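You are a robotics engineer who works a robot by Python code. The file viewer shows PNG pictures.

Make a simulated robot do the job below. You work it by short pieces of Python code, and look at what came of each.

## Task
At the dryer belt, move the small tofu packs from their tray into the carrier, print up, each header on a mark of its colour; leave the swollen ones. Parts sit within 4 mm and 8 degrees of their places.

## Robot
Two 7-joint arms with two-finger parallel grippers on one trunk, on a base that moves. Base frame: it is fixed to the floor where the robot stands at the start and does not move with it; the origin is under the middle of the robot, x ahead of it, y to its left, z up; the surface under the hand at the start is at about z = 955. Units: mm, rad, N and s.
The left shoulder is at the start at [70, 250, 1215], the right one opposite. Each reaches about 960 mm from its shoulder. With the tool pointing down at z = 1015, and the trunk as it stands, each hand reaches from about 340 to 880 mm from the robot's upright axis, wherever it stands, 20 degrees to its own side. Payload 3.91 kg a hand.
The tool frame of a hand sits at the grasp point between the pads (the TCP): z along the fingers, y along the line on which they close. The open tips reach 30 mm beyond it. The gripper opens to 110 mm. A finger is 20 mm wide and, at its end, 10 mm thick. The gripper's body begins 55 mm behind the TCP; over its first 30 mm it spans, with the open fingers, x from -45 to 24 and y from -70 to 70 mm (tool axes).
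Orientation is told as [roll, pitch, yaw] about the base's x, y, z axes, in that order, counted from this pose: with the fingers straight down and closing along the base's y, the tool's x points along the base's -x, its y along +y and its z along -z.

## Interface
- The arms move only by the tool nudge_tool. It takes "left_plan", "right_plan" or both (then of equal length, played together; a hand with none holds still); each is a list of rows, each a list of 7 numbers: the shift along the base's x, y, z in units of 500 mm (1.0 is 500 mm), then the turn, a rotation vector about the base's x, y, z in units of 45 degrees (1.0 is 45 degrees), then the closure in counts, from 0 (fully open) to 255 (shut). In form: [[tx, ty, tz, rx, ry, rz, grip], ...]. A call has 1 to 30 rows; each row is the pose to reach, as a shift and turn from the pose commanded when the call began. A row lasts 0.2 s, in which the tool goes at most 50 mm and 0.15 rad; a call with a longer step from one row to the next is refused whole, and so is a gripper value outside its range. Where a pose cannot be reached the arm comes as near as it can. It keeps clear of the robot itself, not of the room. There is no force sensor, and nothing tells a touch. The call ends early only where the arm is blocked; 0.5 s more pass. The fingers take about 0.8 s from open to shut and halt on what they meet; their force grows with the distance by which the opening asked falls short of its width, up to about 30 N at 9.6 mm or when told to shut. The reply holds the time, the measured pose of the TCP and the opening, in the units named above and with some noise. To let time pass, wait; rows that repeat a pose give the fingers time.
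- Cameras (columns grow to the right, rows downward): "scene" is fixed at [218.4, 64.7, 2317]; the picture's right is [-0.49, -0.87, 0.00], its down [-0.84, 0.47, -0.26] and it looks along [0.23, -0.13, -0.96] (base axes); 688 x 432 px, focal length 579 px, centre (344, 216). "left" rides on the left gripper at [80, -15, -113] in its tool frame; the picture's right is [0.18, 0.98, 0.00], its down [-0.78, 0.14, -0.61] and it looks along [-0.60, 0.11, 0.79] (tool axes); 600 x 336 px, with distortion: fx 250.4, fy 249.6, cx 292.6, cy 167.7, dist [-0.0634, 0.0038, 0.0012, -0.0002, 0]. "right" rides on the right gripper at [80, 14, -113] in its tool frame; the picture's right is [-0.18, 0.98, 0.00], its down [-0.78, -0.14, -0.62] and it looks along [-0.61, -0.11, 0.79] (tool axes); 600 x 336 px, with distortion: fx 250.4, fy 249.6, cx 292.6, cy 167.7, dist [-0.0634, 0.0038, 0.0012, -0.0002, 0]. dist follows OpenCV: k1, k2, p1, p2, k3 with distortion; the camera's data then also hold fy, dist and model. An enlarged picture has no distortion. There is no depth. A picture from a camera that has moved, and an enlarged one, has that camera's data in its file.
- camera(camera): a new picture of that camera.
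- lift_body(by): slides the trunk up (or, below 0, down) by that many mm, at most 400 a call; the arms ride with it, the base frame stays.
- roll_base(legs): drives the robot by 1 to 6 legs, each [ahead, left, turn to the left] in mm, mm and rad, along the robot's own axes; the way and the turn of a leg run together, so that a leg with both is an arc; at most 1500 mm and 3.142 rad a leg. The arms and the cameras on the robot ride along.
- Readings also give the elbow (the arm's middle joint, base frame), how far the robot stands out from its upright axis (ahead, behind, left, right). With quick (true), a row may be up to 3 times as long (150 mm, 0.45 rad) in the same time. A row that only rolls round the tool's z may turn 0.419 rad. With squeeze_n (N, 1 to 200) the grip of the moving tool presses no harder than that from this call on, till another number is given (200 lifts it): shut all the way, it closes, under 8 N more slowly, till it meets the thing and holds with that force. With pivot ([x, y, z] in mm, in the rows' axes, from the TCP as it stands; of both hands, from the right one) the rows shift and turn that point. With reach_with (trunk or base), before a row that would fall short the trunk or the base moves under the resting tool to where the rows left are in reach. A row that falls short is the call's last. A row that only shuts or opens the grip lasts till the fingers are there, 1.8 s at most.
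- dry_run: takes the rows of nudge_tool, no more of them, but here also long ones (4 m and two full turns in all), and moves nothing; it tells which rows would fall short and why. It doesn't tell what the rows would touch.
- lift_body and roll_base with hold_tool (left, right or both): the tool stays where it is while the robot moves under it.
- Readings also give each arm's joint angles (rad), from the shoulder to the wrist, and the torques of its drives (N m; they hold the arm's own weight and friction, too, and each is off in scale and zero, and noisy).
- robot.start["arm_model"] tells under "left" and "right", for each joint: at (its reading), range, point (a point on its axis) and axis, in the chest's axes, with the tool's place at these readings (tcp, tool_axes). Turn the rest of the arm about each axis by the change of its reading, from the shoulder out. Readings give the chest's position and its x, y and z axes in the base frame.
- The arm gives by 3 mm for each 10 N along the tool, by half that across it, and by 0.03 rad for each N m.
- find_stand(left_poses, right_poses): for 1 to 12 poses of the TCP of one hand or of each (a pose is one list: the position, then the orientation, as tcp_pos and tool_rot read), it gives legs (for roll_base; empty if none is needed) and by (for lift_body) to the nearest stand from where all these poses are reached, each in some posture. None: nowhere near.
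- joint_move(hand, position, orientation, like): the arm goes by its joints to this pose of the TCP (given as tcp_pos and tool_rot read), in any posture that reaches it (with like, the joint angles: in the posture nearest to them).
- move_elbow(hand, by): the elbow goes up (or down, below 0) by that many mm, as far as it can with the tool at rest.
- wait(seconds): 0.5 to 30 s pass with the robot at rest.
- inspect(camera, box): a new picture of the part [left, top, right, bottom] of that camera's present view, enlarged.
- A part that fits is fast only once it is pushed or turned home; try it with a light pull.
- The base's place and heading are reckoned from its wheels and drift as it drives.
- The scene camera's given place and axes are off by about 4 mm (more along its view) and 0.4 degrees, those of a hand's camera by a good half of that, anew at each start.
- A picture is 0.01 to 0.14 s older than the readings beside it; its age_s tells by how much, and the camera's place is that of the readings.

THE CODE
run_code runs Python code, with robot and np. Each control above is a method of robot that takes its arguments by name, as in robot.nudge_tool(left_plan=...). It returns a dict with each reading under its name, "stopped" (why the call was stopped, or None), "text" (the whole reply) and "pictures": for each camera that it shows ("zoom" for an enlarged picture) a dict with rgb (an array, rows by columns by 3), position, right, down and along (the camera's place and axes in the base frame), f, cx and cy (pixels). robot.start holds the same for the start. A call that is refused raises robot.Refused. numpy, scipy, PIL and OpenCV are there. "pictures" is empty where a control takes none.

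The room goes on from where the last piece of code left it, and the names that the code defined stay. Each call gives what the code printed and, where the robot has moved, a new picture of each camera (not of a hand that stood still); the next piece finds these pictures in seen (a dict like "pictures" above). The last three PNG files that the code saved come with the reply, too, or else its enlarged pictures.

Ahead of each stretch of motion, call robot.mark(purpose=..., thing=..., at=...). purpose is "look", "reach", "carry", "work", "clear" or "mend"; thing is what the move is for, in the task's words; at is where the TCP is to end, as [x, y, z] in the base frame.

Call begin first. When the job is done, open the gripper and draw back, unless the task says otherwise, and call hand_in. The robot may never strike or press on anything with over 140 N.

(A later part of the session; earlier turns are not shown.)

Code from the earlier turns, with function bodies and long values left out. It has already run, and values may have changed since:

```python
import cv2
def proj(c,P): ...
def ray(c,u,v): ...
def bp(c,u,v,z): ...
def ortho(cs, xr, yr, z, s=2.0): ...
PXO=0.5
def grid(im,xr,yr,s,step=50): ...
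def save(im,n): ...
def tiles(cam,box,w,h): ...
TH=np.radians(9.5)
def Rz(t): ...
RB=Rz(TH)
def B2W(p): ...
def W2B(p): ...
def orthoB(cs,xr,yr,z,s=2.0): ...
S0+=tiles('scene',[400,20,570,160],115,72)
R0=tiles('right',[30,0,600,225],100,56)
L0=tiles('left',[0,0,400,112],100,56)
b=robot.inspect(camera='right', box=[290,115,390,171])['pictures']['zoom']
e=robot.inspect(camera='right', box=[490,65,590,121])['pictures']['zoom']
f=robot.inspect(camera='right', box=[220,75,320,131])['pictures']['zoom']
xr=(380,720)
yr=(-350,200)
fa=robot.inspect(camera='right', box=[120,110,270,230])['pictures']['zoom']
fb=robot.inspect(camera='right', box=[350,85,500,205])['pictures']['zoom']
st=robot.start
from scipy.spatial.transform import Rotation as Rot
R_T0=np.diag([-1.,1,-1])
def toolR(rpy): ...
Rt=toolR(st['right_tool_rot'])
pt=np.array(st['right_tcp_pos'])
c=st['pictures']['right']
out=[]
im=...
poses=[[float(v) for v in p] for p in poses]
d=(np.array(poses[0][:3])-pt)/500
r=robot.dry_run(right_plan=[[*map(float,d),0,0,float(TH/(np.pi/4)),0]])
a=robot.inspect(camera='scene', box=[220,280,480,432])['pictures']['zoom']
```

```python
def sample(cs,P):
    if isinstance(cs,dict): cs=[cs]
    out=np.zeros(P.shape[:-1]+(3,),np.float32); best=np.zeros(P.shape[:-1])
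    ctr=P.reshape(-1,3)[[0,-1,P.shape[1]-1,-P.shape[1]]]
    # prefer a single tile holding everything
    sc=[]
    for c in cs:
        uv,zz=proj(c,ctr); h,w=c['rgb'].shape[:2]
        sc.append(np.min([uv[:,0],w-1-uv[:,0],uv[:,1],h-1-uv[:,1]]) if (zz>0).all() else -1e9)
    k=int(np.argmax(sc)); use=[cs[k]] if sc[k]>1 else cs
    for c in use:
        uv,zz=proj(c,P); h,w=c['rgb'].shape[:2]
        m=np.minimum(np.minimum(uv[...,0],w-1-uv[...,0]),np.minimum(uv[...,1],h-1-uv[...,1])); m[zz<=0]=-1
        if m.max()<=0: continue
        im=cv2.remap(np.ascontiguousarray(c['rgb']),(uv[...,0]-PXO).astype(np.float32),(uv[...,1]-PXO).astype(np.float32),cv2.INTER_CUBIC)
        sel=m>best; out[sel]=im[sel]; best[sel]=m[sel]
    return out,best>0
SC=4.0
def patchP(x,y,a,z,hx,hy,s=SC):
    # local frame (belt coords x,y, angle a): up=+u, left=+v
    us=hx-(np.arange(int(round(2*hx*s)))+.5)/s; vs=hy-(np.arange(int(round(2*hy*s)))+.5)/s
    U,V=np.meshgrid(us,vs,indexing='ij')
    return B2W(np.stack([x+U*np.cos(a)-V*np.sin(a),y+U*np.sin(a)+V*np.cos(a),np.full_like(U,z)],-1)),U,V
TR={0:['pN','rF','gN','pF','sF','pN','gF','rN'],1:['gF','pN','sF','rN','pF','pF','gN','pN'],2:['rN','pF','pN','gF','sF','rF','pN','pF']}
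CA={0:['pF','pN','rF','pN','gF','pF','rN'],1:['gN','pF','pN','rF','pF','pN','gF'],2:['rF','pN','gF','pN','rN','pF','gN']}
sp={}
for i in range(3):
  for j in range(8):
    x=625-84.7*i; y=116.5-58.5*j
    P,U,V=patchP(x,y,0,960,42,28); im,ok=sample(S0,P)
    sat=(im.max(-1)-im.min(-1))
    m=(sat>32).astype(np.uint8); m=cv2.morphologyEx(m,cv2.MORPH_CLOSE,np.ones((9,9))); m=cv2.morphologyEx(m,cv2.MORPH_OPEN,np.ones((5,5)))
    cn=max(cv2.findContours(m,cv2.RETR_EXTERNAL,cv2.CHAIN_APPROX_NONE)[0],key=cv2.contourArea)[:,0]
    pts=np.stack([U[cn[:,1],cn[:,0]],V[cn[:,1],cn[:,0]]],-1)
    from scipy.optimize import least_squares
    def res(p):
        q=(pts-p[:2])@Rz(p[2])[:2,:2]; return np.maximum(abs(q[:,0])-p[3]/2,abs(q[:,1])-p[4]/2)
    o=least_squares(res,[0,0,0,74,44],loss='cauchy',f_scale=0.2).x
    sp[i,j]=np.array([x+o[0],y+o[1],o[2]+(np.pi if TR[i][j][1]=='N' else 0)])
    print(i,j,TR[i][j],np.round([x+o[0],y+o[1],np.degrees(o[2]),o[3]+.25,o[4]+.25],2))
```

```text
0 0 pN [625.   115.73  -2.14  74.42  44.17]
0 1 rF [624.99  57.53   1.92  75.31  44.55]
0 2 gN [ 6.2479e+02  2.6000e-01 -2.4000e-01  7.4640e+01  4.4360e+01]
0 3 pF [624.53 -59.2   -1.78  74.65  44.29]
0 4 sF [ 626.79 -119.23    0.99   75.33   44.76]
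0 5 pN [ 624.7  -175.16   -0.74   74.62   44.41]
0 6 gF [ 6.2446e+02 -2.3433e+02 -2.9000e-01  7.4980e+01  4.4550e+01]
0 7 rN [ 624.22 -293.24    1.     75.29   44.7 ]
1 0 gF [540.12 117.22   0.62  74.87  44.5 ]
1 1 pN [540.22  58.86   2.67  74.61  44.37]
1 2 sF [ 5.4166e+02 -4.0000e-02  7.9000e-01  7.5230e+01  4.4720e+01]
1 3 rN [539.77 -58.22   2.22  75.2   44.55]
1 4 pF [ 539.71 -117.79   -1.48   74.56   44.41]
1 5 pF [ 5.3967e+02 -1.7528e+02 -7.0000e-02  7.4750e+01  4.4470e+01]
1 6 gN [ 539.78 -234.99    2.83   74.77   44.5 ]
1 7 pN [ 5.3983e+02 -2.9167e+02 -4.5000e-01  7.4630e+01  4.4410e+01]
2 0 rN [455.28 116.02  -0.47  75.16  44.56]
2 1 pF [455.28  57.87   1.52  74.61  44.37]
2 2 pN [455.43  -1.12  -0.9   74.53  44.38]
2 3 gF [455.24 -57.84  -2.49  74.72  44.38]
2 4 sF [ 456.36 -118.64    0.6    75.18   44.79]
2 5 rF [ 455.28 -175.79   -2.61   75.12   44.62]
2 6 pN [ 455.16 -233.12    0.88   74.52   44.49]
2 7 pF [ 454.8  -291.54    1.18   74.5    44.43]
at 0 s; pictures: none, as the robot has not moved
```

```python
np.set_printoptions(suppress=True,precision=2,linewidth=160)
K=1.008
HU=26.5  # header centre from the pack centre
def chan(im,k): return np.ascontiguousarray(im[...,0] if k=='g' else im[...,1]).astype(np.float32)
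TPL={}
for k in 'prg':
    acc=[]
    for (i,j),p in sp.items():
        if TR[i][j][0]==k and (i,j) not in [(2,7),(0,2)]:
            P,U,V=patchP(p[0]+HU*K*np.cos(p[2]),p[1]+HU*K*np.sin(p[2]),p[2],960,9*K,20*K,SC/K)
            acc.append(chan(sample(S0,P)[0],k))
    TPL[k]=np.mean(acc,0)
def findhdr(cs,k,x,y,a,z,sr=8,it=2):
    # x,y: header centre guess in the belt frame -> x,y,a,score,scale
    T=TPL[k]; sc=1
    for n in range(it):
        P,U,V=patchP(x,y,a,z,9+sr,20+sr); im,ok=sample(cs,P); g=chan(im,k)
        if ok.mean()<0.6: return None
        Tb=cv2.GaussianBlur(T,(0,0),1.5); gb=cv2.GaussianBlur(g,(0,0),1.5)
        m=cv2.matchTemplate(gb,Tb,cv2.TM_CCOEFF_NORMED); _,mx,_,loc=cv2.minMaxLoc(m)
        W=np.array([[1,0,loc[0]],[0,1,loc[1]]],np.float32)
        try:
            cc,W=cv2.findTransformECC(T,g,W,cv2.MOTION_EUCLIDEAN,(3,60,1e-5),None,9)
            cc,W=cv2.findTransformECC(T,g,W,cv2.MOTION_AFFINE,(3,60,1e-5),None,5)
        except cv2.error: return None
        c=W@[(T.shape[1]-1)/2,(T.shape[0]-1)/2,1]
        u=9+sr-(c[1]+.5)/SC; v=20+sr-(c[0]+.5)/SC
        da=-np.arctan2(W[1,0],W[0,0]); sc=np.hypot(W[0,0],W[1,0])
        x,y,a=x+u*np.cos(a)-v*np.sin(a),y+u*np.sin(a)+v*np.cos(a),a+da; sr=3
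    return np.array([x,y,a,cc,sc])
# slot template
P,U,V=patchP(0,0,0,0,16,17)
T=np.zeros(U.shape,np.float32)
for v0 in (-12,0,12):
    d=np.hypot(np.maximum(abs(U)-12,0),V-v0); T=np.maximum(T,np.clip((2-d)*SC+.5,0,1))
TSL=(200-70*T).astype(np.float32)
def findslot(cs,x,y,z,sr=8,a=0):
    T=TSL
    P,U,V=patchP(x,y,a,z,16+sr,17+sr); im,ok=sample(cs,P); g=np.ascontiguousarray(im[...,1])
    if ok.mean()<0.7: return None
    m=cv2.matchTemplate(cv2.GaussianBlur(g,(0,0),1.5),cv2.GaussianBlur(T,(0,0),1.5),cv2.TM_CCOEFF_NORMED); _,mx,_,loc=cv2.minMaxLoc(m)
    W=np.array([[1,0,loc[0]],[0,1,loc[1]]],np.float32)
    try: cc,W=cv2.findTransformECC(T,g,W,cv2.MOTION_TRANSLATION,(3,60,1e-5),None,7)
    except cv2.error: return None
    c=W@[(T.shape[1]-1)/2,(T.shape[0]-1)/2,1]
    u=16+sr-(c[1]+.5)/SC; v=17+sr-(c[0]+.5)/SC
    return np.array([x+u*np.cos(a)-v*np.sin(a),y+u*np.sin(a)+v*np.cos(a),a,cc,1])
det={}
for nm,cs,off in (('S',S0,(0,0)),('R',R0,(-8,4)),('L',L0,(-9,0))):
    for (i,j),p in sp.items():
        k=TR[i][j][0]
        if k=='s': continue
        o=findhdr(cs,k,p[0]+HU*np.cos(p[2])+off[0],p[1]+HU*np.sin(p[2])+off[1],p[2],960)
        if o is not None and o[3]>0.8: det[nm,'h',i,j]=o; print(nm,i,j,o[:2],round(np.degrees(o[2]-p[2]),2),o[3:].round(3))
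for nm,cs,off in (('S',S0,(0,0)),('R',R0,(-11,3))):
    for i in range(3):
        for j in range(7):
            s=-1 if CA[i][j][1]=='F' else 1
            o=findslot(cs,621.3-83.7*i+s*14+off[0],-386.7-62.1*j+off[1],960,sr=5)
            if o is not None and o[3]>0.75: det[nm,'s',i,j]=o; print(nm,'slot',i,j,o[:2],o[3].round(3))
```

```text
S 0 0 [598.43 116.79] -0.02 [1.   1.01]
S 0 1 [651.86  58.45] 0.01 [1.   1.01]
S 0 2 [598.21   0.43] -0.11 [1.   1.01]
S 0 3 [651.4  -60.12] -0.05 [1.   1.01]
S 0 5 [ 598.04 -174.88] 0.05 [1.   1.01]
S 0 6 [ 651.25 -234.53] 0.05 [1.   1.01]
S 0 7 [ 597.6  -293.83] 0.04 [1.   1.01]
S 1 0 [566.87 117.55] -0.03 [1.   1.01]
S 1 1 [513.58  57.57] 0.01 [1.   1.01]
S 1 3 [513.15 -59.26] -0.01 [1.   1.01]
S 1 4 [ 566.53 -118.54] 0.02 [1.   1.01]
S 1 5 [ 566.46 -175.47] -0.04 [1.   1.01]
S 1 6 [ 513.19 -236.38] 0.0 [1.   1.01]
S 1 7 [ 513.12 -291.58] -0.01 [1.   1.01]
S 2 0 [428.61 116.29] -0.01 [1.   1.01]
S 2 1 [481.98  58.62] 0.02 [1.   1.01]
S 2 2 [428.79  -0.69] -0.0 [1.   1.01]
S 2 3 [481.89 -59.04] -0.01 [1.   1.01]
S 2 5 [ 482.   -177.11] 0.02 [1.   1.01]
S 2 6 [ 428.51 -233.62] 0.01 [1.   1.01]
S 2 7 [ 481.57 -290.98] 0.32 [0.87 1.01]
R 0 0 [591.94 121.94] -0.3 [0.96 1.02]
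R 0 1 [645.32  63.03] -0.31 [0.96 1.02]
R 0 2 [591.12   4.85] -0.35 [0.97 1.02]
R 0 3 [644.18 -56.31] -0.32 [0.96 1.01]
R 0 6 [ 643.3  -231.74] -0.17 [0.97 1.01]
R 0 7 [ 589.14 -291.24] -0.25 [0.97 1.01]
R 1 0 [560.24 122.85] -0.3 [0.97 1.01]
R 1 1 [506.47  62.69] -0.26 [0.97 1.01]
R 1 3 [505.45 -54.88] -0.28 [0.98 1.02]
R 1 4 [ 558.77 -114.82] -0.23 [0.97 1.01]
R 1 6 [ 504.71 -233.22] -0.09 [0.98 1.01]
R 1 7 [ 504.47 -288.64] -0.24 [0.97 1.01]
R 2 1 [474.71  63.88] -0.22 [0.97 1.01]
R 2 3 [474.1  -54.59] -0.25 [0.98 1.01]
R 2 5 [ 473.64 -173.43] -0.23 [0.98 1.01]
R 2 6 [ 419.61 -230.18] -0.22 [0.98 1.01]
R 2 7 [ 472.7  -288.06] 0.04 [0.98 1.01]
L 0 0 [590.43 117.89] -0.3 [0.97 1.01]
L 0 1 [643.82  58.92] -0.24 [0.98 1.01]
L 0 2 [589.7   0.9] -0.39 [0.98 1.02]
L 0 3 [642.82 -60.38] -0.28 [0.97 1.01]
L 0 5 [ 588.72 -175.69] -0.25 [0.97 1.02]
L 0 6 [ 641.82 -236.05] -0.21 [0.97 1.01]
L 0 7 [ 587.66 -295.46] -0.27 [0.97 1.02]
L 1 0 [558.74 118.82] -0.31 [0.98 1.01]
L 1 4 [ 557.27 -118.8 ] -0.23 [0.97 1.01]
L 1 5 [ 556.94 -176.15] -0.32 [0.97 1.01]
S slot 0 0 [ 607.08 -386.77] 0.939
S slot 0 1 [ 635.29 -449.05] 0.939
S slot 0 2 [ 608.26 -511.04] 0.879
S slot 0 3 [ 635.13 -573.28] 0.932
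S slot 0 4 [ 606.75 -635.36] 0.921
S slot 0 5 [ 606.7  -697.46] 0.934
S slot 0 6 [ 634.9  -759.67] 0.929
S slot 1 0 [ 552.15 -386.6 ] 0.943
S slot 1 4 [ 523.55 -634.99] 0.928
S slot 1 5 [ 551.79 -697.2 ] 0.942
S slot 1 6 [ 523.4  -759.14] 0.93
S slot 2 6 [ 468.1  -758.86] 0.943
R slot 0 0 [ 595.84 -384.79] 0.927
R slot 0 1 [ 623.72 -446.78] 0.957
R slot 0 2 [ 595.2  -508.35] 0.911
R slot 1 0 [ 541.46 -384.55] 0.904
R slot 1 1 [ 513.04 -446.22] 0.928
R slot 1 4 [ 512.04 -631.54] 0.903
R slot 1 5 [ 539.75 -693.4 ] 0.916
R slot 1 6 [ 511.31 -754.88] 0.871
R slot 2 0 [ 430.51 -383.9 ] 0.965
R slot 2 1 [ 458.06 -445.91] 0.889
R slot 2 2 [ 429.65 -507.57] 0.965
R slot 2 3 [ 457.25 -569.43] 0.936
R slot 2 4 [ 456.88 -631.18] 0.945
R slot 2 5 [ 428.76 -692.75] 0.929
R slot 2 6 [ 456.24 -754.58] 0.951
at 0 s; pictures: none, as the robot has not moved
```

```python
fa=robot.inspect(camera='right', box=[175,122,235,172])['pictures']['zoom']
fb=robot.inspect(camera='right', box=[368,92,428,142])['pictures']['zoom']
print([(x['rgb'].shape,x['f'],x['cx'],x['cy']) for x in (fa,fb)])
def show(z,g=1.8,k=1.5):
    im=cv2.resize(z['rgb'],None,fx=k,fy=k,interpolation=cv2.INTER_CUBIC)
    return np.clip(im.astype(float)*g,0,255).astype(np.uint8)
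save(np.hstack([show(fa),show(fb)]),'f.png')
# pad planes rectified
cam0=st['pictures']['right']
def padview(cs,pt,Rt,y,s=10):
    xs=np.arange(-20,20,1/s); zs=np.arange(-20,40,1/s); Z,X=np.meshgrid(zs,xs,indexing='ij')
    P=pt+np.stack([X,np.full_like(X,y),Z],-1)@Rt.T
    im=sample(cs,P)[0]; return np.clip(im*2.2,0,255).astype(np.uint8)
fc=robot.inspect(camera='right', box=[120,110,270,230])['pictures']['zoom']
fd=robot.inspect(camera='right', box=[350,85,500,205])['pictures']['zoom']
save(np.hstack([padview(fc,pt,Rt,-55),padview(fd,pt,Rt,55)]),'pads.png')
```

```text
[((332, 600, 3), 1627.7, 876.5, 303.6), ((332, 600, 3), 1594.5, -384.5, 497.1)]
at 0 s; pictures: f.png, pads.png
```

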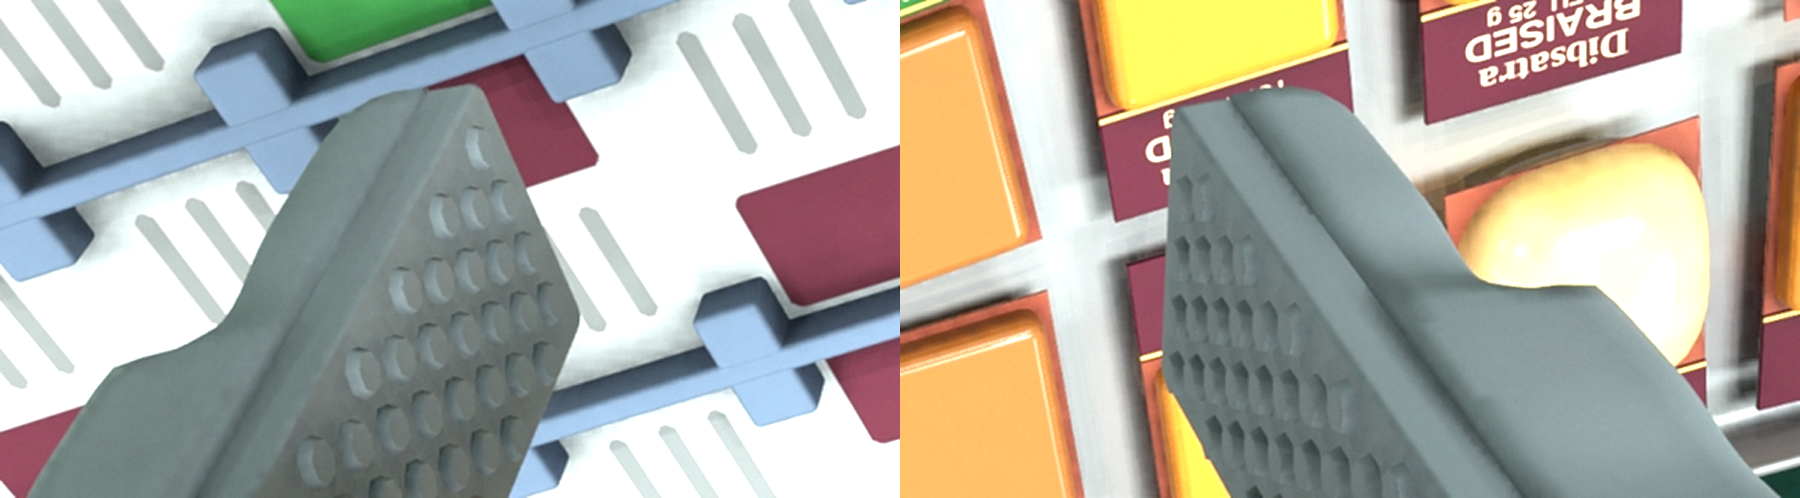

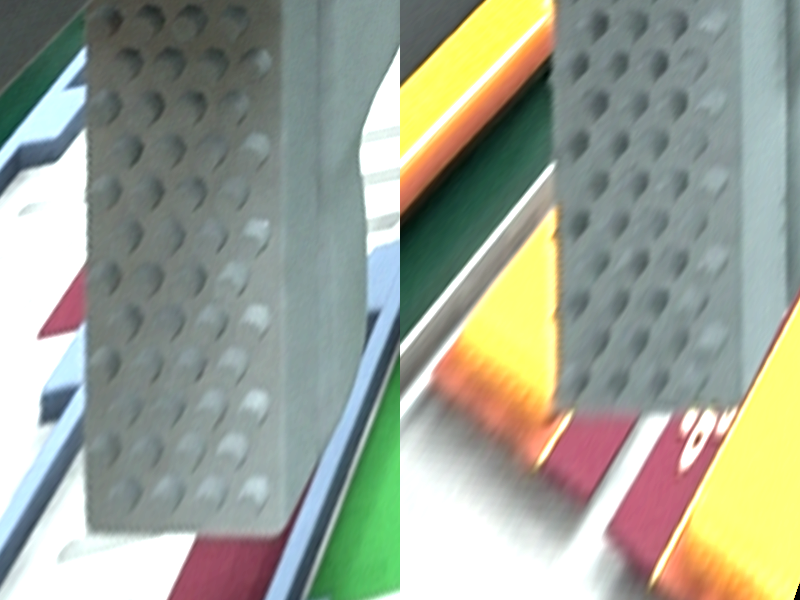

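```python
robot.mark(purpose="reach", thing="tofu packs in the tray (stand square to the belt)", at=[483,-209,1266])
r=robot.roll_base(legs=[[5,-60,0.166]])
print(r['text'])
last=r
for k,p in r['pictures'].items(): print(k,{a:b for a,b in p.items() if a!='rgb'})
```

```text
time_s: 1.5
left_tcp_pos: [572.1, 144.0, 1275.5]
left_tool_rot: [0.001, 0.002, 0.169]
left_gripper_width: 109.9
left_joint angles: [1.834, 0.456, -1.281, 1.511, -1.34, 1.981, -2.002]
left_joint torques: [23.18, -3.96, 2.8, 1.05, 0.18, 0.19, -0.14]
left_elbow: [361.9, 414.5, 1315.5]
right_tcp_pos: [489.2, -209.4, 1265.1]
right_tool_rot: [0.002, 0.002, 0.165]
right_gripper_width: 109.9
right_joint angles: [1.826, 0.852, -1.173, 2.016, -1.129, 2.009, -1.843]
right_joint torques: [18.5, -2.09, 8.17, -3.65, 0.27, 0.13, 0.23]
right_elbow: [430.8, -540.2, 1292.5]
trunk travel left (down, up): [-650.0, 290.0]
robot x, y, heading: [8.7, -58.1, 0.168]
stands out: [641.0, 290.0, 488.0, 620.0]
chest position: [15.5, -60.3, 1213.3]
chest axes: [[0.9863, 0.1651, -0.0043], [-0.1651, 0.9863, 0.0013], [0.0044, -0.0006, 1.0]]
at 2 s; pictures: scene, right, left
```

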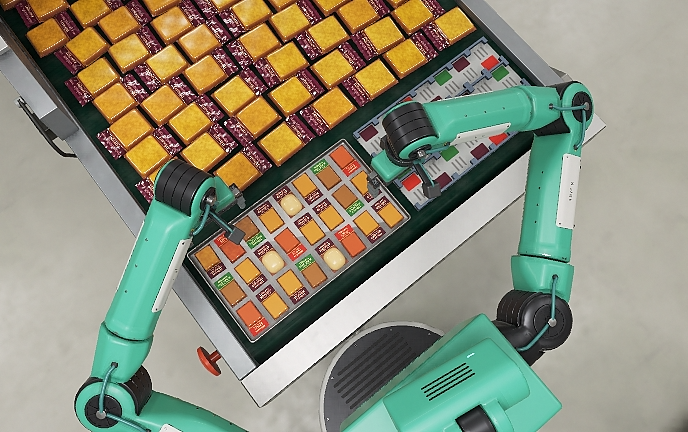

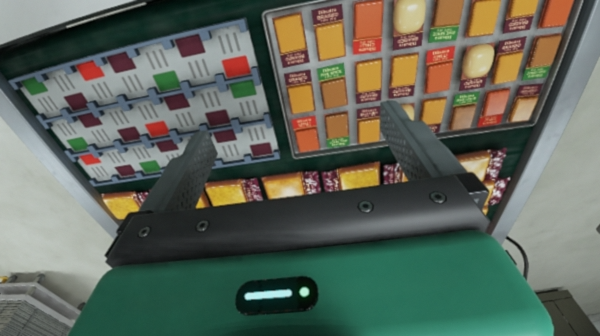

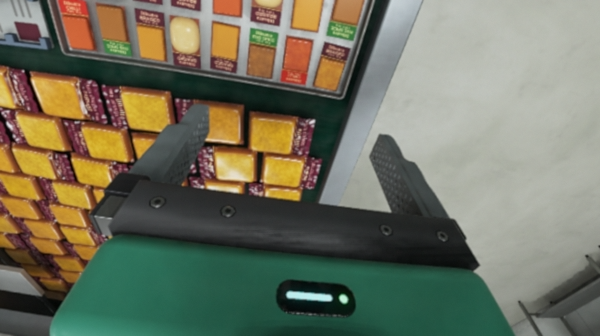

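```python
R1=tiles('right',[0,0,600,200],100,56)
L1=tiles('left',[30,0,400,112],100,56)
for nm,cs in (('right',R1),('left',L1)):
    c=cs[0]; Rt=toolR(last[nm+'_tool_rot']); pt=np.array(last[nm+'_tcp_pos'])
    print(nm,(c['position']-pt)@Rt, (c['right']@Rt*1000), (c['along']@Rt*1000))
print(np.array(last['right_joint angles']))
for nm,cs,off in (('R1',R1,(-8,4)),('L1',L1,(-9,0))):
    for (i,j),p in sp.items():
        k=TR[i][j][0]
        if k=='s': continue
        o=findhdr(cs,k,p[0]+HU*np.cos(p[2])+off[0],p[1]+HU*np.sin(p[2])+off[1],p[2],960)
        if o is not None and o[3]>0.9:
            det[nm,'h',i,j]=o; q=det.get((nm[0],'h',i,j)); print(nm,i,j,o[:2],round(np.degrees(o[2]-p[2]),2),o[3:].round(3), None if q is None else o[:2]-q[:2])
for nm,cs,off in (('R1',R1,(-11,3)),):
    for i in range(3):
        for j in range(7):
            s=-1 if CA[i][j][1]=='F' else 1
            o=findslot(cs,621.3-83.7*i+s*14+off[0],-386.7-62.1*j+off[1],960,sr=5)
            if o is not None and o[3]>0.75: det[nm,'s',i,j]=o; q=det.get((nm[0],'s',i,j)); print(nm,'slot',i,j,o[:2],o[3].round(3), None if q is None else o[:2]-q[:2])
```

```text
right [  78.25   15.65 -113.21] [-178.93  983.87   -0.29] [-604.89 -109.84  788.77]
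left [  82.19  -14.1  -114.55] [176.35 984.39  -1.06] [-605.4   109.32  788.4 ]
[ 1.83  0.85 -1.17  2.02 -1.13  2.01 -1.84]
R1 0 0 [591.54 123.71] -0.27 [0.96 1.01] [-0.4   1.77]
R1 0 1 [644.83  64.85] -0.26 [0.97 1.01] [-0.49  1.82]
R1 0 2 [590.87   6.78] -0.42 [0.97 1.01] [-0.25  1.92]
R1 0 5 [ 589.9  -169.43] -0.21 [0.97 1.01] None
R1 0 6 [ 642.92 -229.49] -0.19 [0.97 1.01] [-0.38  2.25]
R1 0 7 [ 588.98 -288.88] -0.2 [0.98 1.01] [-0.16  2.36]
R1 1 0 [559.91 124.65] -0.29 [0.97 1.01] [-0.33  1.8 ]
R1 1 1 [506.26  64.61] -0.29 [0.96 1.01] [-0.21  1.92]
R1 1 3 [505.33 -52.91] -0.23 [0.98 1.01] [-0.12  1.97]
R1 1 4 [ 558.64 -112.71] -0.17 [0.97 1.01] [-0.12  2.11]
R1 1 5 [ 558.35 -169.92] -0.31 [0.97 1.01] None
R1 1 6 [ 504.64 -230.95] -0.22 [0.98 1.01] [-0.07  2.27]
R1 1 7 [ 504.37 -286.41] -0.23 [0.98 1.01] [-0.1   2.23]
R1 2 1 [474.56  65.81] -0.2 [0.97 1.01] [-0.15  1.92]
R1 2 3 [473.98 -52.57] -0.22 [0.98 1.01] [-0.12  2.01]
R1 2 5 [ 473.69 -171.3 ] -0.18 [0.98 1.01] [0.04 2.13]
R1 2 6 [ 419.71 -227.94] -0.2 [0.98 1.01] [0.09 2.25]
R1 2 7 [ 472.71 -285.76] 0.04 [0.98 1.01] [0.01 2.3 ]
L1 0 0 [587.8  120.05] -0.12 [0.97 1.01] [-2.62  2.16]
L1 0 1 [641.31  61.26] -0.09 [0.98 1.02] [-2.52  2.34]
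L1 0 2 [587.46   2.97] -0.2 [0.98 1.01] [-2.24  2.07]
L1 0 3 [640.66 -58.  ] -0.12 [0.97 1.01] [-2.15  2.37]
L1 0 5 [ 586.91 -173.45] -0.05 [0.97 1.01] [-1.81  2.24]
L1 0 6 [ 640.24 -233.49] 0.06 [0.97 1.01] [-1.57  2.57]
L1 0 7 [ 586.31 -293.18] -0.08 [0.97 1.02] [-1.35  2.27]
L1 1 0 [556.12 120.86] -0.13 [0.98 1.01] [-2.62  2.03]
R1 slot 0 0 [ 596.38 -382.42] 0.85 [0.54 2.37]
R1 slot 0 1 [ 624.04 -444.26] 0.962 [0.33 2.52]
R1 slot 0 4 [ 594.92 -629.02] 0.891 None
R1 slot 0 5 [ 594.7  -690.62] 0.859 None
R1 slot 0 6 [ 622.3 -752.2] 0.949 None
R1 slot 1 0 [ 541.94 -382.24] 0.909 [0.48 2.31]
R1 slot 1 1 [ 513.67 -443.87] 0.957 [0.63 2.36]
R1 slot 1 2 [ 541.29 -505.55] 0.91 None
R1 slot 1 3 [ 512.96 -567.05] 0.948 None
R1 slot 1 4 [ 512.61 -628.8 ] 0.907 [0.57 2.74]
R1 slot 1 5 [ 540.36 -690.47] 0.952 [0.61 2.93]
R1 slot 1 6 [ 512.11 -751.97] 0.863 [0.8  2.91]
R1 slot 2 0 [ 431.21 -381.75] 0.943 [0.69 2.15]
R1 slot 2 1 [ 458.8  -443.63] 0.907 [0.74 2.28]
R1 slot 2 2 [ 430.72 -505.2 ] 0.93 [1.07 2.37]
R1 slot 2 3 [ 458.24 -567.  ] 0.912 [0.99 2.43]
R1 slot 2 4 [ 457.92 -628.71] 0.921 [1.04 2.47]
R1 slot 2 5 [ 429.68 -690.19] 0.925 [0.91 2.55]
R1 slot 2 6 [ 456.96 -751.8 ] 0.938 [0.72 2.78]
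at 2 s; pictures: 140_zoom.png, 141_zoom.png, 142_zoom.png
```

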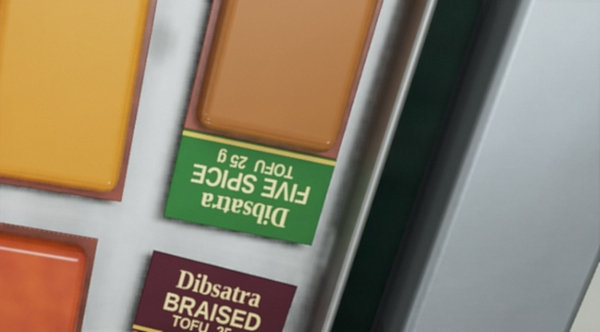

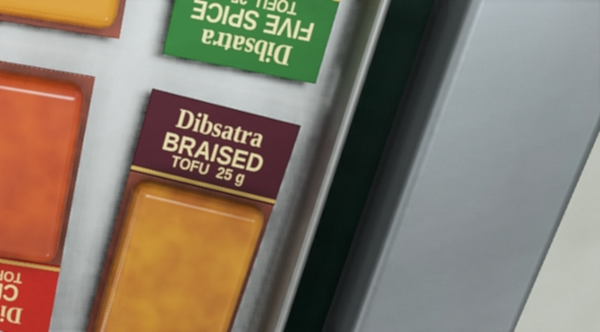

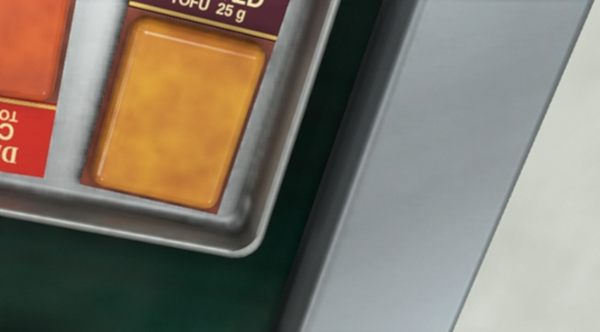

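```python
def camRt(c):
    R=np.stack([c['right'],c['down'],c['along']],1); u,_,v=np.linalg.svd(R); return RB.T@(u@v), W2B(c['position'])   # in belt frame
def norm_obs(c,pB):
    d=B2W(pB)-c['position']; return np.array([d@c['right'],d@c['down']])/(d@c['along'])
views={'S':S0[0],'R':R0[0],'L':L0[0],'R1':R1[0],'L1':L1[0]}
obs=[(k[0],k[1:],norm_obs(views[k[0]],[o[0],o[1],960])) for k,o in det.items() if not (k[1]=='s' and o[3]<0.9) and not (k[1]=='h' and o[3]<0.9)]
hk=sorted({o[1] for o in obs if o[1][0]=='h'}); vk=list(views)
def slotpos(g,i,j):
    s=-1 if CA[i][j][1]=='F' else 1
    q=np.array([-(i-1)*g[3]+s*g[4],-62.0*(j-3),0])
    return np.array([g[0],g[1],g[5]])+Rz(g[2])@q
def unpack(x):
    g=x[:6]; zh=x[6]; H={k:np.array([x[7+2*n],x[8+2*n],zh]) for n,k in enumerate(hk)}
    o=7+2*len(hk); C={}
    for n,k in enumerate(vk):
        R,t=camRt(views[k]); C[k]=(Rot.from_rotvec(x[o+6*n:o+6*n+3]).as_matrix()@R,t+x[o+6*n+3:o+6*n+6])
    return g,H,C,x[o:].reshape(-1,6)
def resid(x):
    g,H,C,D=unpack(x); r=[]
    for v,k,n in obs:
        P=H[k] if k[0]=='h' else slotpos(g,k[1],k[2]); R,t=C[v]; d=(P-t)@R
        r+=list((d[:2]/d[2]-n)*d[2]/0.1)
    for k,d in zip(vk,D):
        if k=='R1': r+=list(d[:3]/[0.005,0.005,0.005])+list((d[3:]-[0,-2.1,1.0])/1.0)
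        else: r+=list(d[:3]/0.01)+list(d[3:]/10)
    return np.array(r)
x0=np.r_[527,-567,0,83,14,959,965.5,np.concatenate([det[('S',)+k][:2] for k in hk]),np.zeros(6*len(vk))]
sol=least_squares(resid,x0,loss='soft_l1',x_scale='jac'); G,H,C,D=unpack(sol.x)
print('carrier',G,np.degrees(G[2]),'zh',sol.x[6],'rms',np.sqrt(np.mean(sol.fun[:2*len(obs)]**2))*0.1)
for k,d in zip(vk,D): print(k,np.degrees(d[:3]),d[3:])
ZH=sol.x[6]; ZC=G[5]
def mkcam(c,R,t):
    c=dict(c); Rw=RB@R; c['position']=B2W(t); c['right'],c['down'],c['along']=Rw[:,0],Rw[:,1],Rw[:,2]; return c
S0c=[mkcam(c,*C['S']) for c in S0]; R1c=[mkcam(c,*C['R1']) for c in R1]; L1c=[mkcam(c,*C['L1']) for c in L1]; R0c=[mkcam(c,*C['R']) for c in R0]; L0c=[mkcam(c,*C['L']) for c in L0]
PK={}
for k in hk:
    i,j=k[1:]; cs=S0c if (i,j)!=(2,7) else R1c
    o=findhdr(cs,TR[i][j][0],H[k][0],H[k][1],sp[i,j][2],ZH,sr=3); a=o[2]
    PK[i,j]=np.array([H[k][0]-HU*np.cos(a),H[k][1]-HU*np.sin(a),a]); print(i,j,TR[i][j],PK[i,j][:2],round(np.degrees(a),2),o[3:].round(3))
xr=(385,690); yr=(-350,170)
save(grid(orthoB(S0c,xr,yr,ZH,3),xr,yr,3),'tray.png')
```

```text
carrier [ 528.91 -571.08   -0.     83.1    14.04  959.59] -0.24692726554109576 zh 965.7613137475205 rms 0.057222823264249406
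S [ 0.01  0.33 -0.17] [ 1.31  1.52 -0.68]
R [-0.05 -0.04  0.07] [ 1.34 -0.14  0.67]
L [0.03 0.07 0.11] [0.98 0.02 0.39]
R1 [-0.06 -0.15  0.04] [-0.06 -2.1   0.99]
L1 [-0.   -0.13 -0.07] [ 1.97 -1.87  0.18]
0 0 pN [616.28 115.89] 177.68 [1. 1.]
0 1 rF [616.14  58.04] 1.77 [1. 1.]
0 2 gN [615.77   1.15] 179.49 [1. 1.]
0 3 pF [615.33 -58.02] -1.99 [1. 1.]
0 5 pN [ 615.08 -173.27] 179.14 [1. 1.]
0 6 gF [ 614.67 -232.08] -0.41 [1. 1.]
0 7 rN [ 614.29 -290.67] 180.89 [1. 1.]
1 0 gF [532.   117.61] 0.42 [1. 1.]
1 1 pN [531.94  59.49] 182.51 [1. 1.]
1 3 rN [531.14 -56.81] 182.06 [1. 1.]
1 4 pF [ 530.99 -116.07] -1.61 [1. 1.]
1 5 pF [ 530.76 -173.28] -0.27 [1. 1.]
1 6 gN [ 530.66 -232.62] 182.66 [1. 1.]
1 7 pN [ 530.49 -288.97] 179.38 [1. 1.]
2 0 rN [447.71 116.72] 179.37 [1. 1.]
2 1 pF [447.61  58.81] 1.38 [1. 1.]
2 2 pN [447.55   0.18] 178.93 [1. 1.]
2 3 gF [447.18 -56.27] -2.66 [1. 1.]
2 5 rF [ 446.96 -173.59] -2.75 [1. 1.]
2 6 pN [ 446.61 -230.62] 180.73 [1. 1.]
2 7 pF [ 446.14 -288.68] 1.28 [0.98 1.  ]
at 2 s; pictures: tray.png
```

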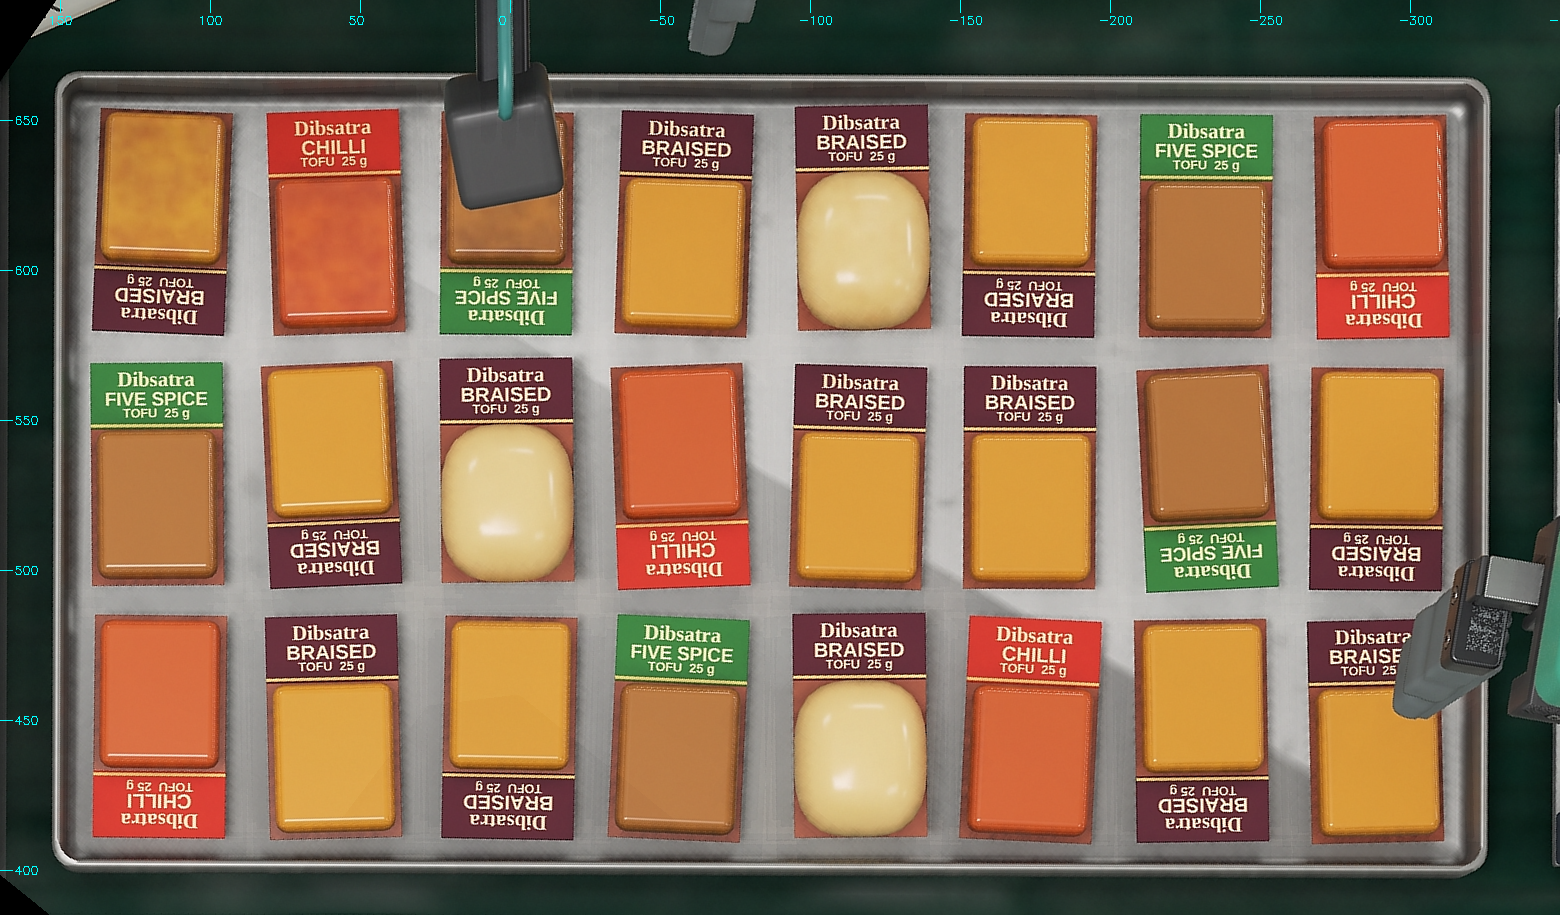

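```python
# camera mount (tool frame)
Ms=[]
for rr,c in ((st,R0[0]),(last,R1[0])):
    Ms.append(toolR(rr['right_tool_rot']).T@np.stack([c['right'],c['down'],c['along']],1))
u,_,v=np.linalg.svd(np.mean(Ms,0)); MR=u@v; MT=np.array([78.5,13.5,-111.9])
def toolcam(c):
    c=dict(c); c['position']=MT.copy(); c['right'],c['down'],c['along']=MR[:,0],MR[:,1],MR[:,2]; return c
s=10
ys=np.arange(45,85,1/s); zs=np.arange(-25,40,1/s); Z,Y=np.meshgrid(zs,ys,indexing='ij')
outs=[]
for z,sg in ((fc,-1),(fd,1)):
    im=np.clip(sample(toolcam(z),np.stack([np.full_like(Y,10),sg*Y,Z],-1))[0]*1.8,0,255).astype(np.uint8)
    for y in (55,65,75): cv2.line(im,(int((y-45)*s),0),(int((y-45)*s),650),(255,0,255),1)
    for zz in (0,10,20,30): cv2.line(im,(0,int((zz+25)*s)),(400,int((zz+25)*s)),(255,0,255),1)
    outs.append(im)
save(np.hstack(outs),'prof.png')
def tool_from_cam(R,t):
    Rt=R@MR.T; return Rt,t-Rt@MT
def rpyB(Rt): return Rot.from_matrix(Rt@R_T0).as_euler('xyz')
Rt,p=tool_from_cam(*C['R1']); print(p,rpyB(Rt)*1000, W2B(last['right_tcp_pos']))
# rim and posts
xr=(395,670); yr=(-800,-340)
save(grid(orthoB(S0c,xr,yr,ZC+9.5,3),xr,yr,3),'car.png')
save(grid(orthoB(R1c,xr,yr,ZC+9.5,3),xr,yr,3),'carR.png')
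```

```text
[ 448.25 -287.3  1267.51] [ 0.85  0.95 -0.21] [ 447.93 -287.27 1265.1 ]
at 2 s; pictures: prof.png, car.png, carR.png
```

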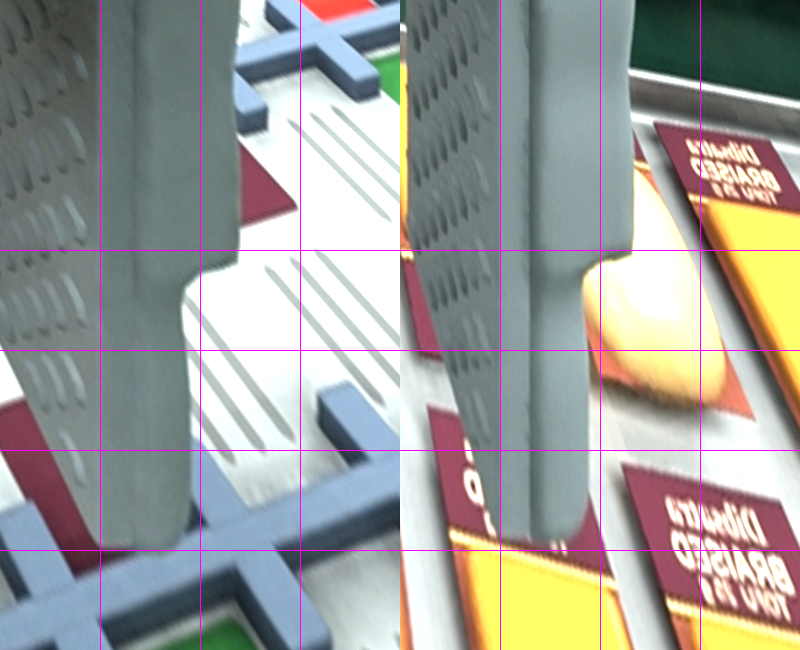

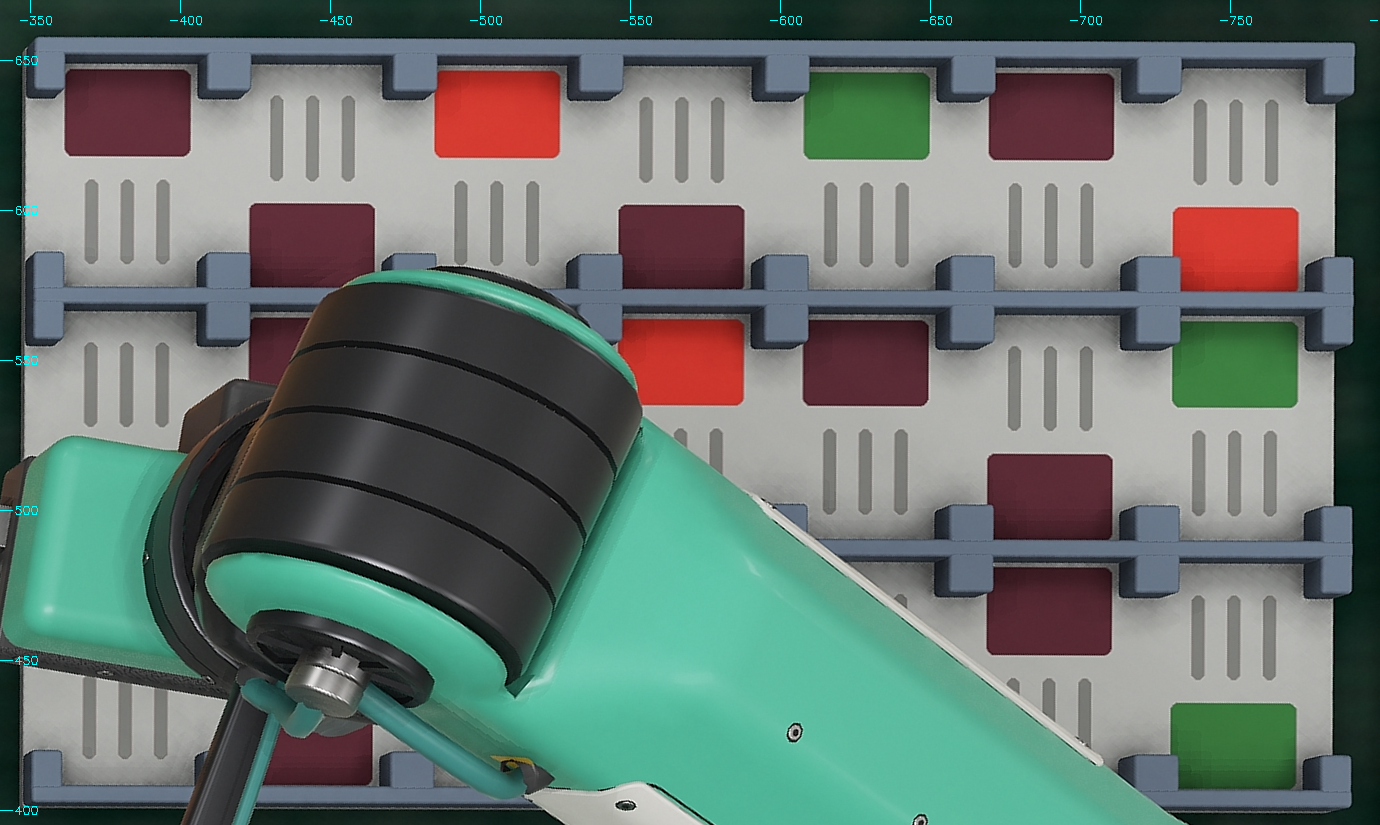

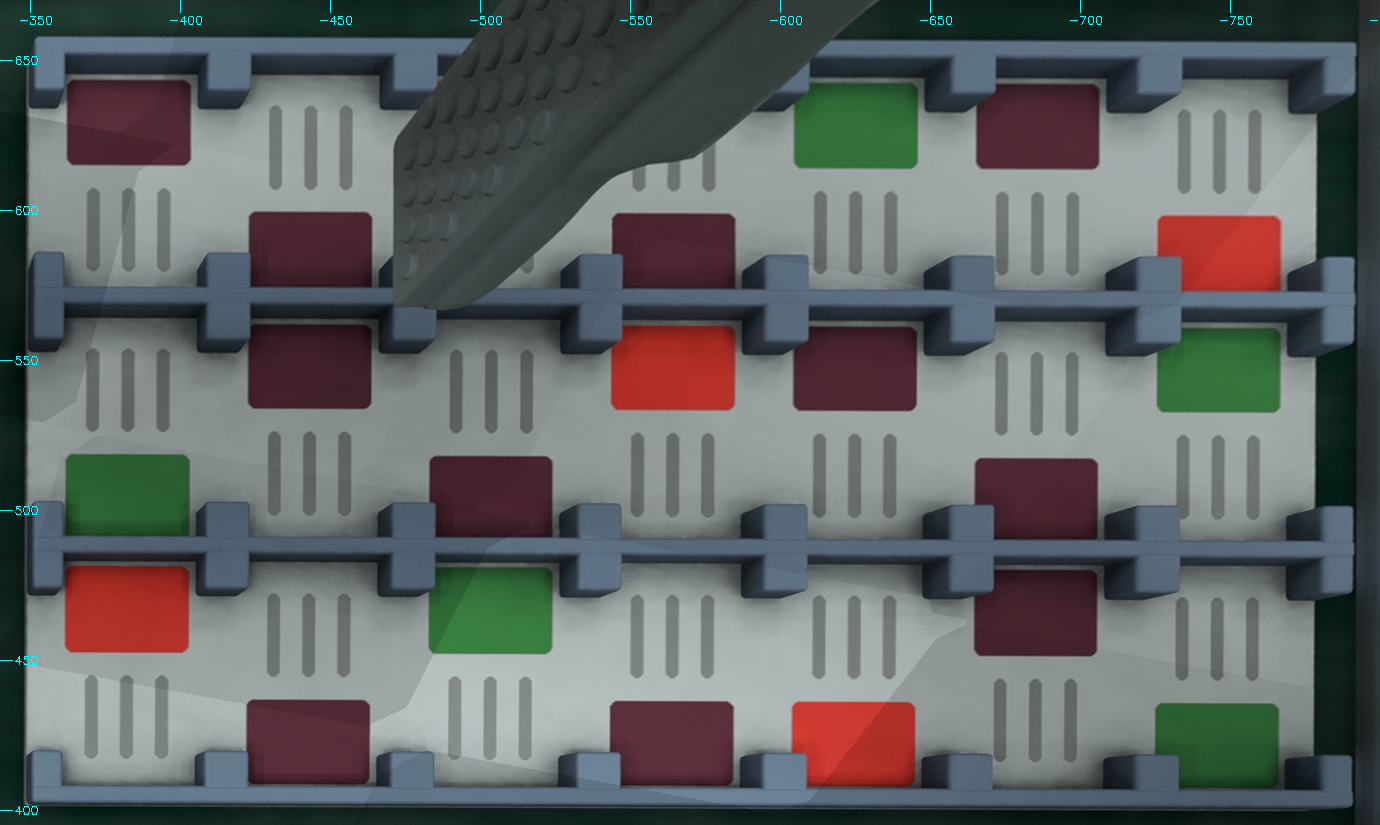

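```python
ZF=959.0   # tray floor (map)
def cnt(w): return float(np.clip(255*(1-w/110.0),0,255))
def smooth_path(W,rad=25):
    W=[np.array(w,float) for w in W]; pts=[W[0]]
    for k in range(1,len(W)-1):
        a,b,c=W[k-1],W[k],W[k+1]; r=rad[k-1] if hasattr(rad,'__len__') else (rad,rad)
        la,lc=np.linalg.norm(a-b),np.linalg.norm(c-b)
        p=b+(a-b)/la*min(r[0],la*(1 if k==1 else .5)); q=b+(c-b)/lc*min(r[1],lc*(1 if k==len(W)-2 else .5))
        for t in np.linspace(0,1,30): pts.append((1-t)**2*p+2*t*(1-t)*b+t*t*q)
    pts.append(W[-1]); pts=np.array(pts)
    s=np.r_[0,np.cumsum(np.linalg.norm(np.diff(pts,axis=0),axis=1))]
    return pts,s
def timed(W,rad=25,v0=10,v1=10,acc=14,vmax=47,nmin=0):
    pts,s=smooth_path(W,rad); Lg=s[-1]; n=max(1,nmin)
    while True:
        k=np.arange(n); v=np.minimum(np.minimum(v0+acc*k,v1+acc*(n-1-k)),vmax)
        if v.sum()>=Lg: break
        n+=1
    lo,hi=0,vmax
    for _ in range(40):
        m=(lo+hi)/2
        if np.minimum(v,m).sum()>Lg: hi=m
        else: lo=m
    ss=np.cumsum(np.minimum(v,hi)); ss[-1]=Lg
    return np.stack([np.interp(ss,s,pts[:,d]) for d in range(3)],1)
def ease(n,a,b):
    t=np.clip((np.arange(1,n+1)-a)/(b-a),0,1); return t*t*(3-2*t)*0.5+t*0.5
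# commanded pose of the right hand in the belt frame: position, rotation matrix
CMD={'p':np.array([448.25,-287.3,1267.0]),'R':Rz(0)@R_T0,'g':0.0}
def mkrows(P,Rs,gs):
    rows=[]; prev=np.zeros(3)
    for p,R,g in zip(P,Rs,gs):
        d=B2W(p-CMD['p'])/500; rv=Rot.from_matrix(R@CMD['R'].T).as_rotvec()
        if np.linalg.norm(rv-prev)>np.pi: rv=rv-2*np.pi*rv/np.linalg.norm(rv)
        prev=rv; rows.append([*map(float,d),*map(float,B2W(rv)/(np.pi/4)),float(g)])
    return rows
def yawR(a): return Rz(a)@R_T0
LOG=[]
def go(P,Rs,gs,**kw):
    global last
    rows=mkrows(P,Rs,gs); r=robot.nudge_tool(right_plan=rows,**kw); last=r
    CMD.update(p=np.array(P[-1],float),R=Rs[-1],g=gs[-1])
    print('t',r['time_s'],'rows',len(rows),'stopped',r['stopped'],'w',r['right_gripper_width'],'read-cmd',W2B(r['right_tcp_pos'])-CMD['p'],'chest z',r['chest position'][2])
    if r['stopped'] or 'short' in r['text']: print(r['text']); raise RuntimeError('stopped')
    return r
GO=8.0  # grip point behind the pack's centre
pk=PK[1,3]; gp=pk[:2]-GO*np.array([np.cos(pk[2]),np.sin(pk[2])]); ya=pk[2]-np.pi
tgt=np.r_[gp,ZF+30+32]
P=timed([CMD['p'],tgt+[0,0,70],tgt],rad=[(200,55)]); n=len(P)
Rs=[yawR(ya*t) for t in ease(n,0,n-1)]; gs=list(cnt(48.5)*ease(n,0,n-2))
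l0=W2B(last['left_tcp_pos']); PL=timed([l0,[430,400,1230]],nmin=n); 
lrows=[[*map(float,B2W(p-l0)/500),0,0,float(0.2*t/(np.pi/4)),0] for p,t in zip(PL,ease(len(PL),0,len(PL)))]
print(n,len(PL)); print(P)
print(robot.dry_run(right_plan=mkrows(P,Rs,gs),left_plan=lrows)['text'] if n==len(PL) else 'len')
```

```text
11 12
[[ 451.24 -279.71 1261.21]
 [ 458.41 -261.5  1247.32]
 [ 469.77 -232.67 1225.33]
 [ 482.7  -199.82 1200.23]
 [ 495.45 -167.45 1174.43]
 [ 507.84 -135.98 1147.39]
 [ 519.67 -105.94 1118.52]
 [ 530.45  -78.58 1086.76]
 [ 537.69  -60.19 1054.47]
 [ 539.13  -56.52 1031.  ]
 [ 539.13  -56.52 1021.  ]]
len
at 2 s; pictures: none, as the robot has not moved
```

```python
P=timed([CMD['p'],tgt+[0,0,70],tgt],rad=[(200,55)],nmin=13); n=len(P)
Rs=[yawR(ya*t) for t in ease(n,0,n-1)]; gs=list(cnt(48.5)*ease(n,0,n-2))
PL=timed([l0,[430,400,1230]]); PL=np.vstack([PL,PL[-1:]]*1)[:n]
lrows=[[*map(float,B2W(p-l0)/500),0,0,float(0.2*t/(np.pi/4)),0] for p,t in zip(PL,ease(n,0,n-1))]
d=robot.dry_run(right_plan=mkrows(P,Rs,gs),left_plan=lrows)['text']; print(d)
if 'short' not in d:
    robot.mark(purpose="reach", thing="chilli tofu pack (left hand moves out of the way)", at=[float(v) for v in B2W(tgt)])
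    r=go(P,Rs,gs,left_plan=lrows); print(r['text'])
```

```text
every row is in reach
t 5.3 rows 13 stopped None w 48.1 read-cmd [-4.81 -0.45 -1.1 ] chest z 1223.9
time_s: 5.3
left_tcp_pos: [355.6, 468.0, 1231.9]
left_tool_rot: [0.002, -0.003, 0.367]
left_gripper_width: 109.9
left_joint angles: [2.047, 1.415, -1.527, 1.979, -1.285, 2.005, -2.311]
left_joint torques: [10.44, -12.3, 2.91, 1.32, 0.05, 0.23, -0.18]
left_elbow: [41.4, 595.1, 1262.8]
right_tcp_pos: [536.4, 32.0, 1019.9]
right_tool_rot: [0.006, -0.001, 0.201]
right_gripper_width: 48.1
right_joint angles: [1.611, 0.326, -1.651, 1.744, -1.545, 1.491, -1.763]
right_joint torques: [24.39, 0.39, 9.9, -1.92, 0.05, 0.07, 0.07]
right_elbow: [518.4, -337.6, 1237.9]
left joints allow a turn about the tool's z of: [0.698, -5.236]
right joints allow a turn about the tool's z of: [4.712, -1.222]
trunk travel left (down, up): [-650.0, 290.0]
robot x, y, heading: [8.7, -58.0, 0.168]
stands out: [581.0, 290.0, 716.0, 420.0]
chest position: [13.5, -57.4, 1223.9]
chest axes: [[0.9863, 0.1651, -0.0034], [-0.1651, 0.9863, -0.0015], [0.0031, 0.002, 1.0]]
at 5 s; pictures: scene, right, left
```

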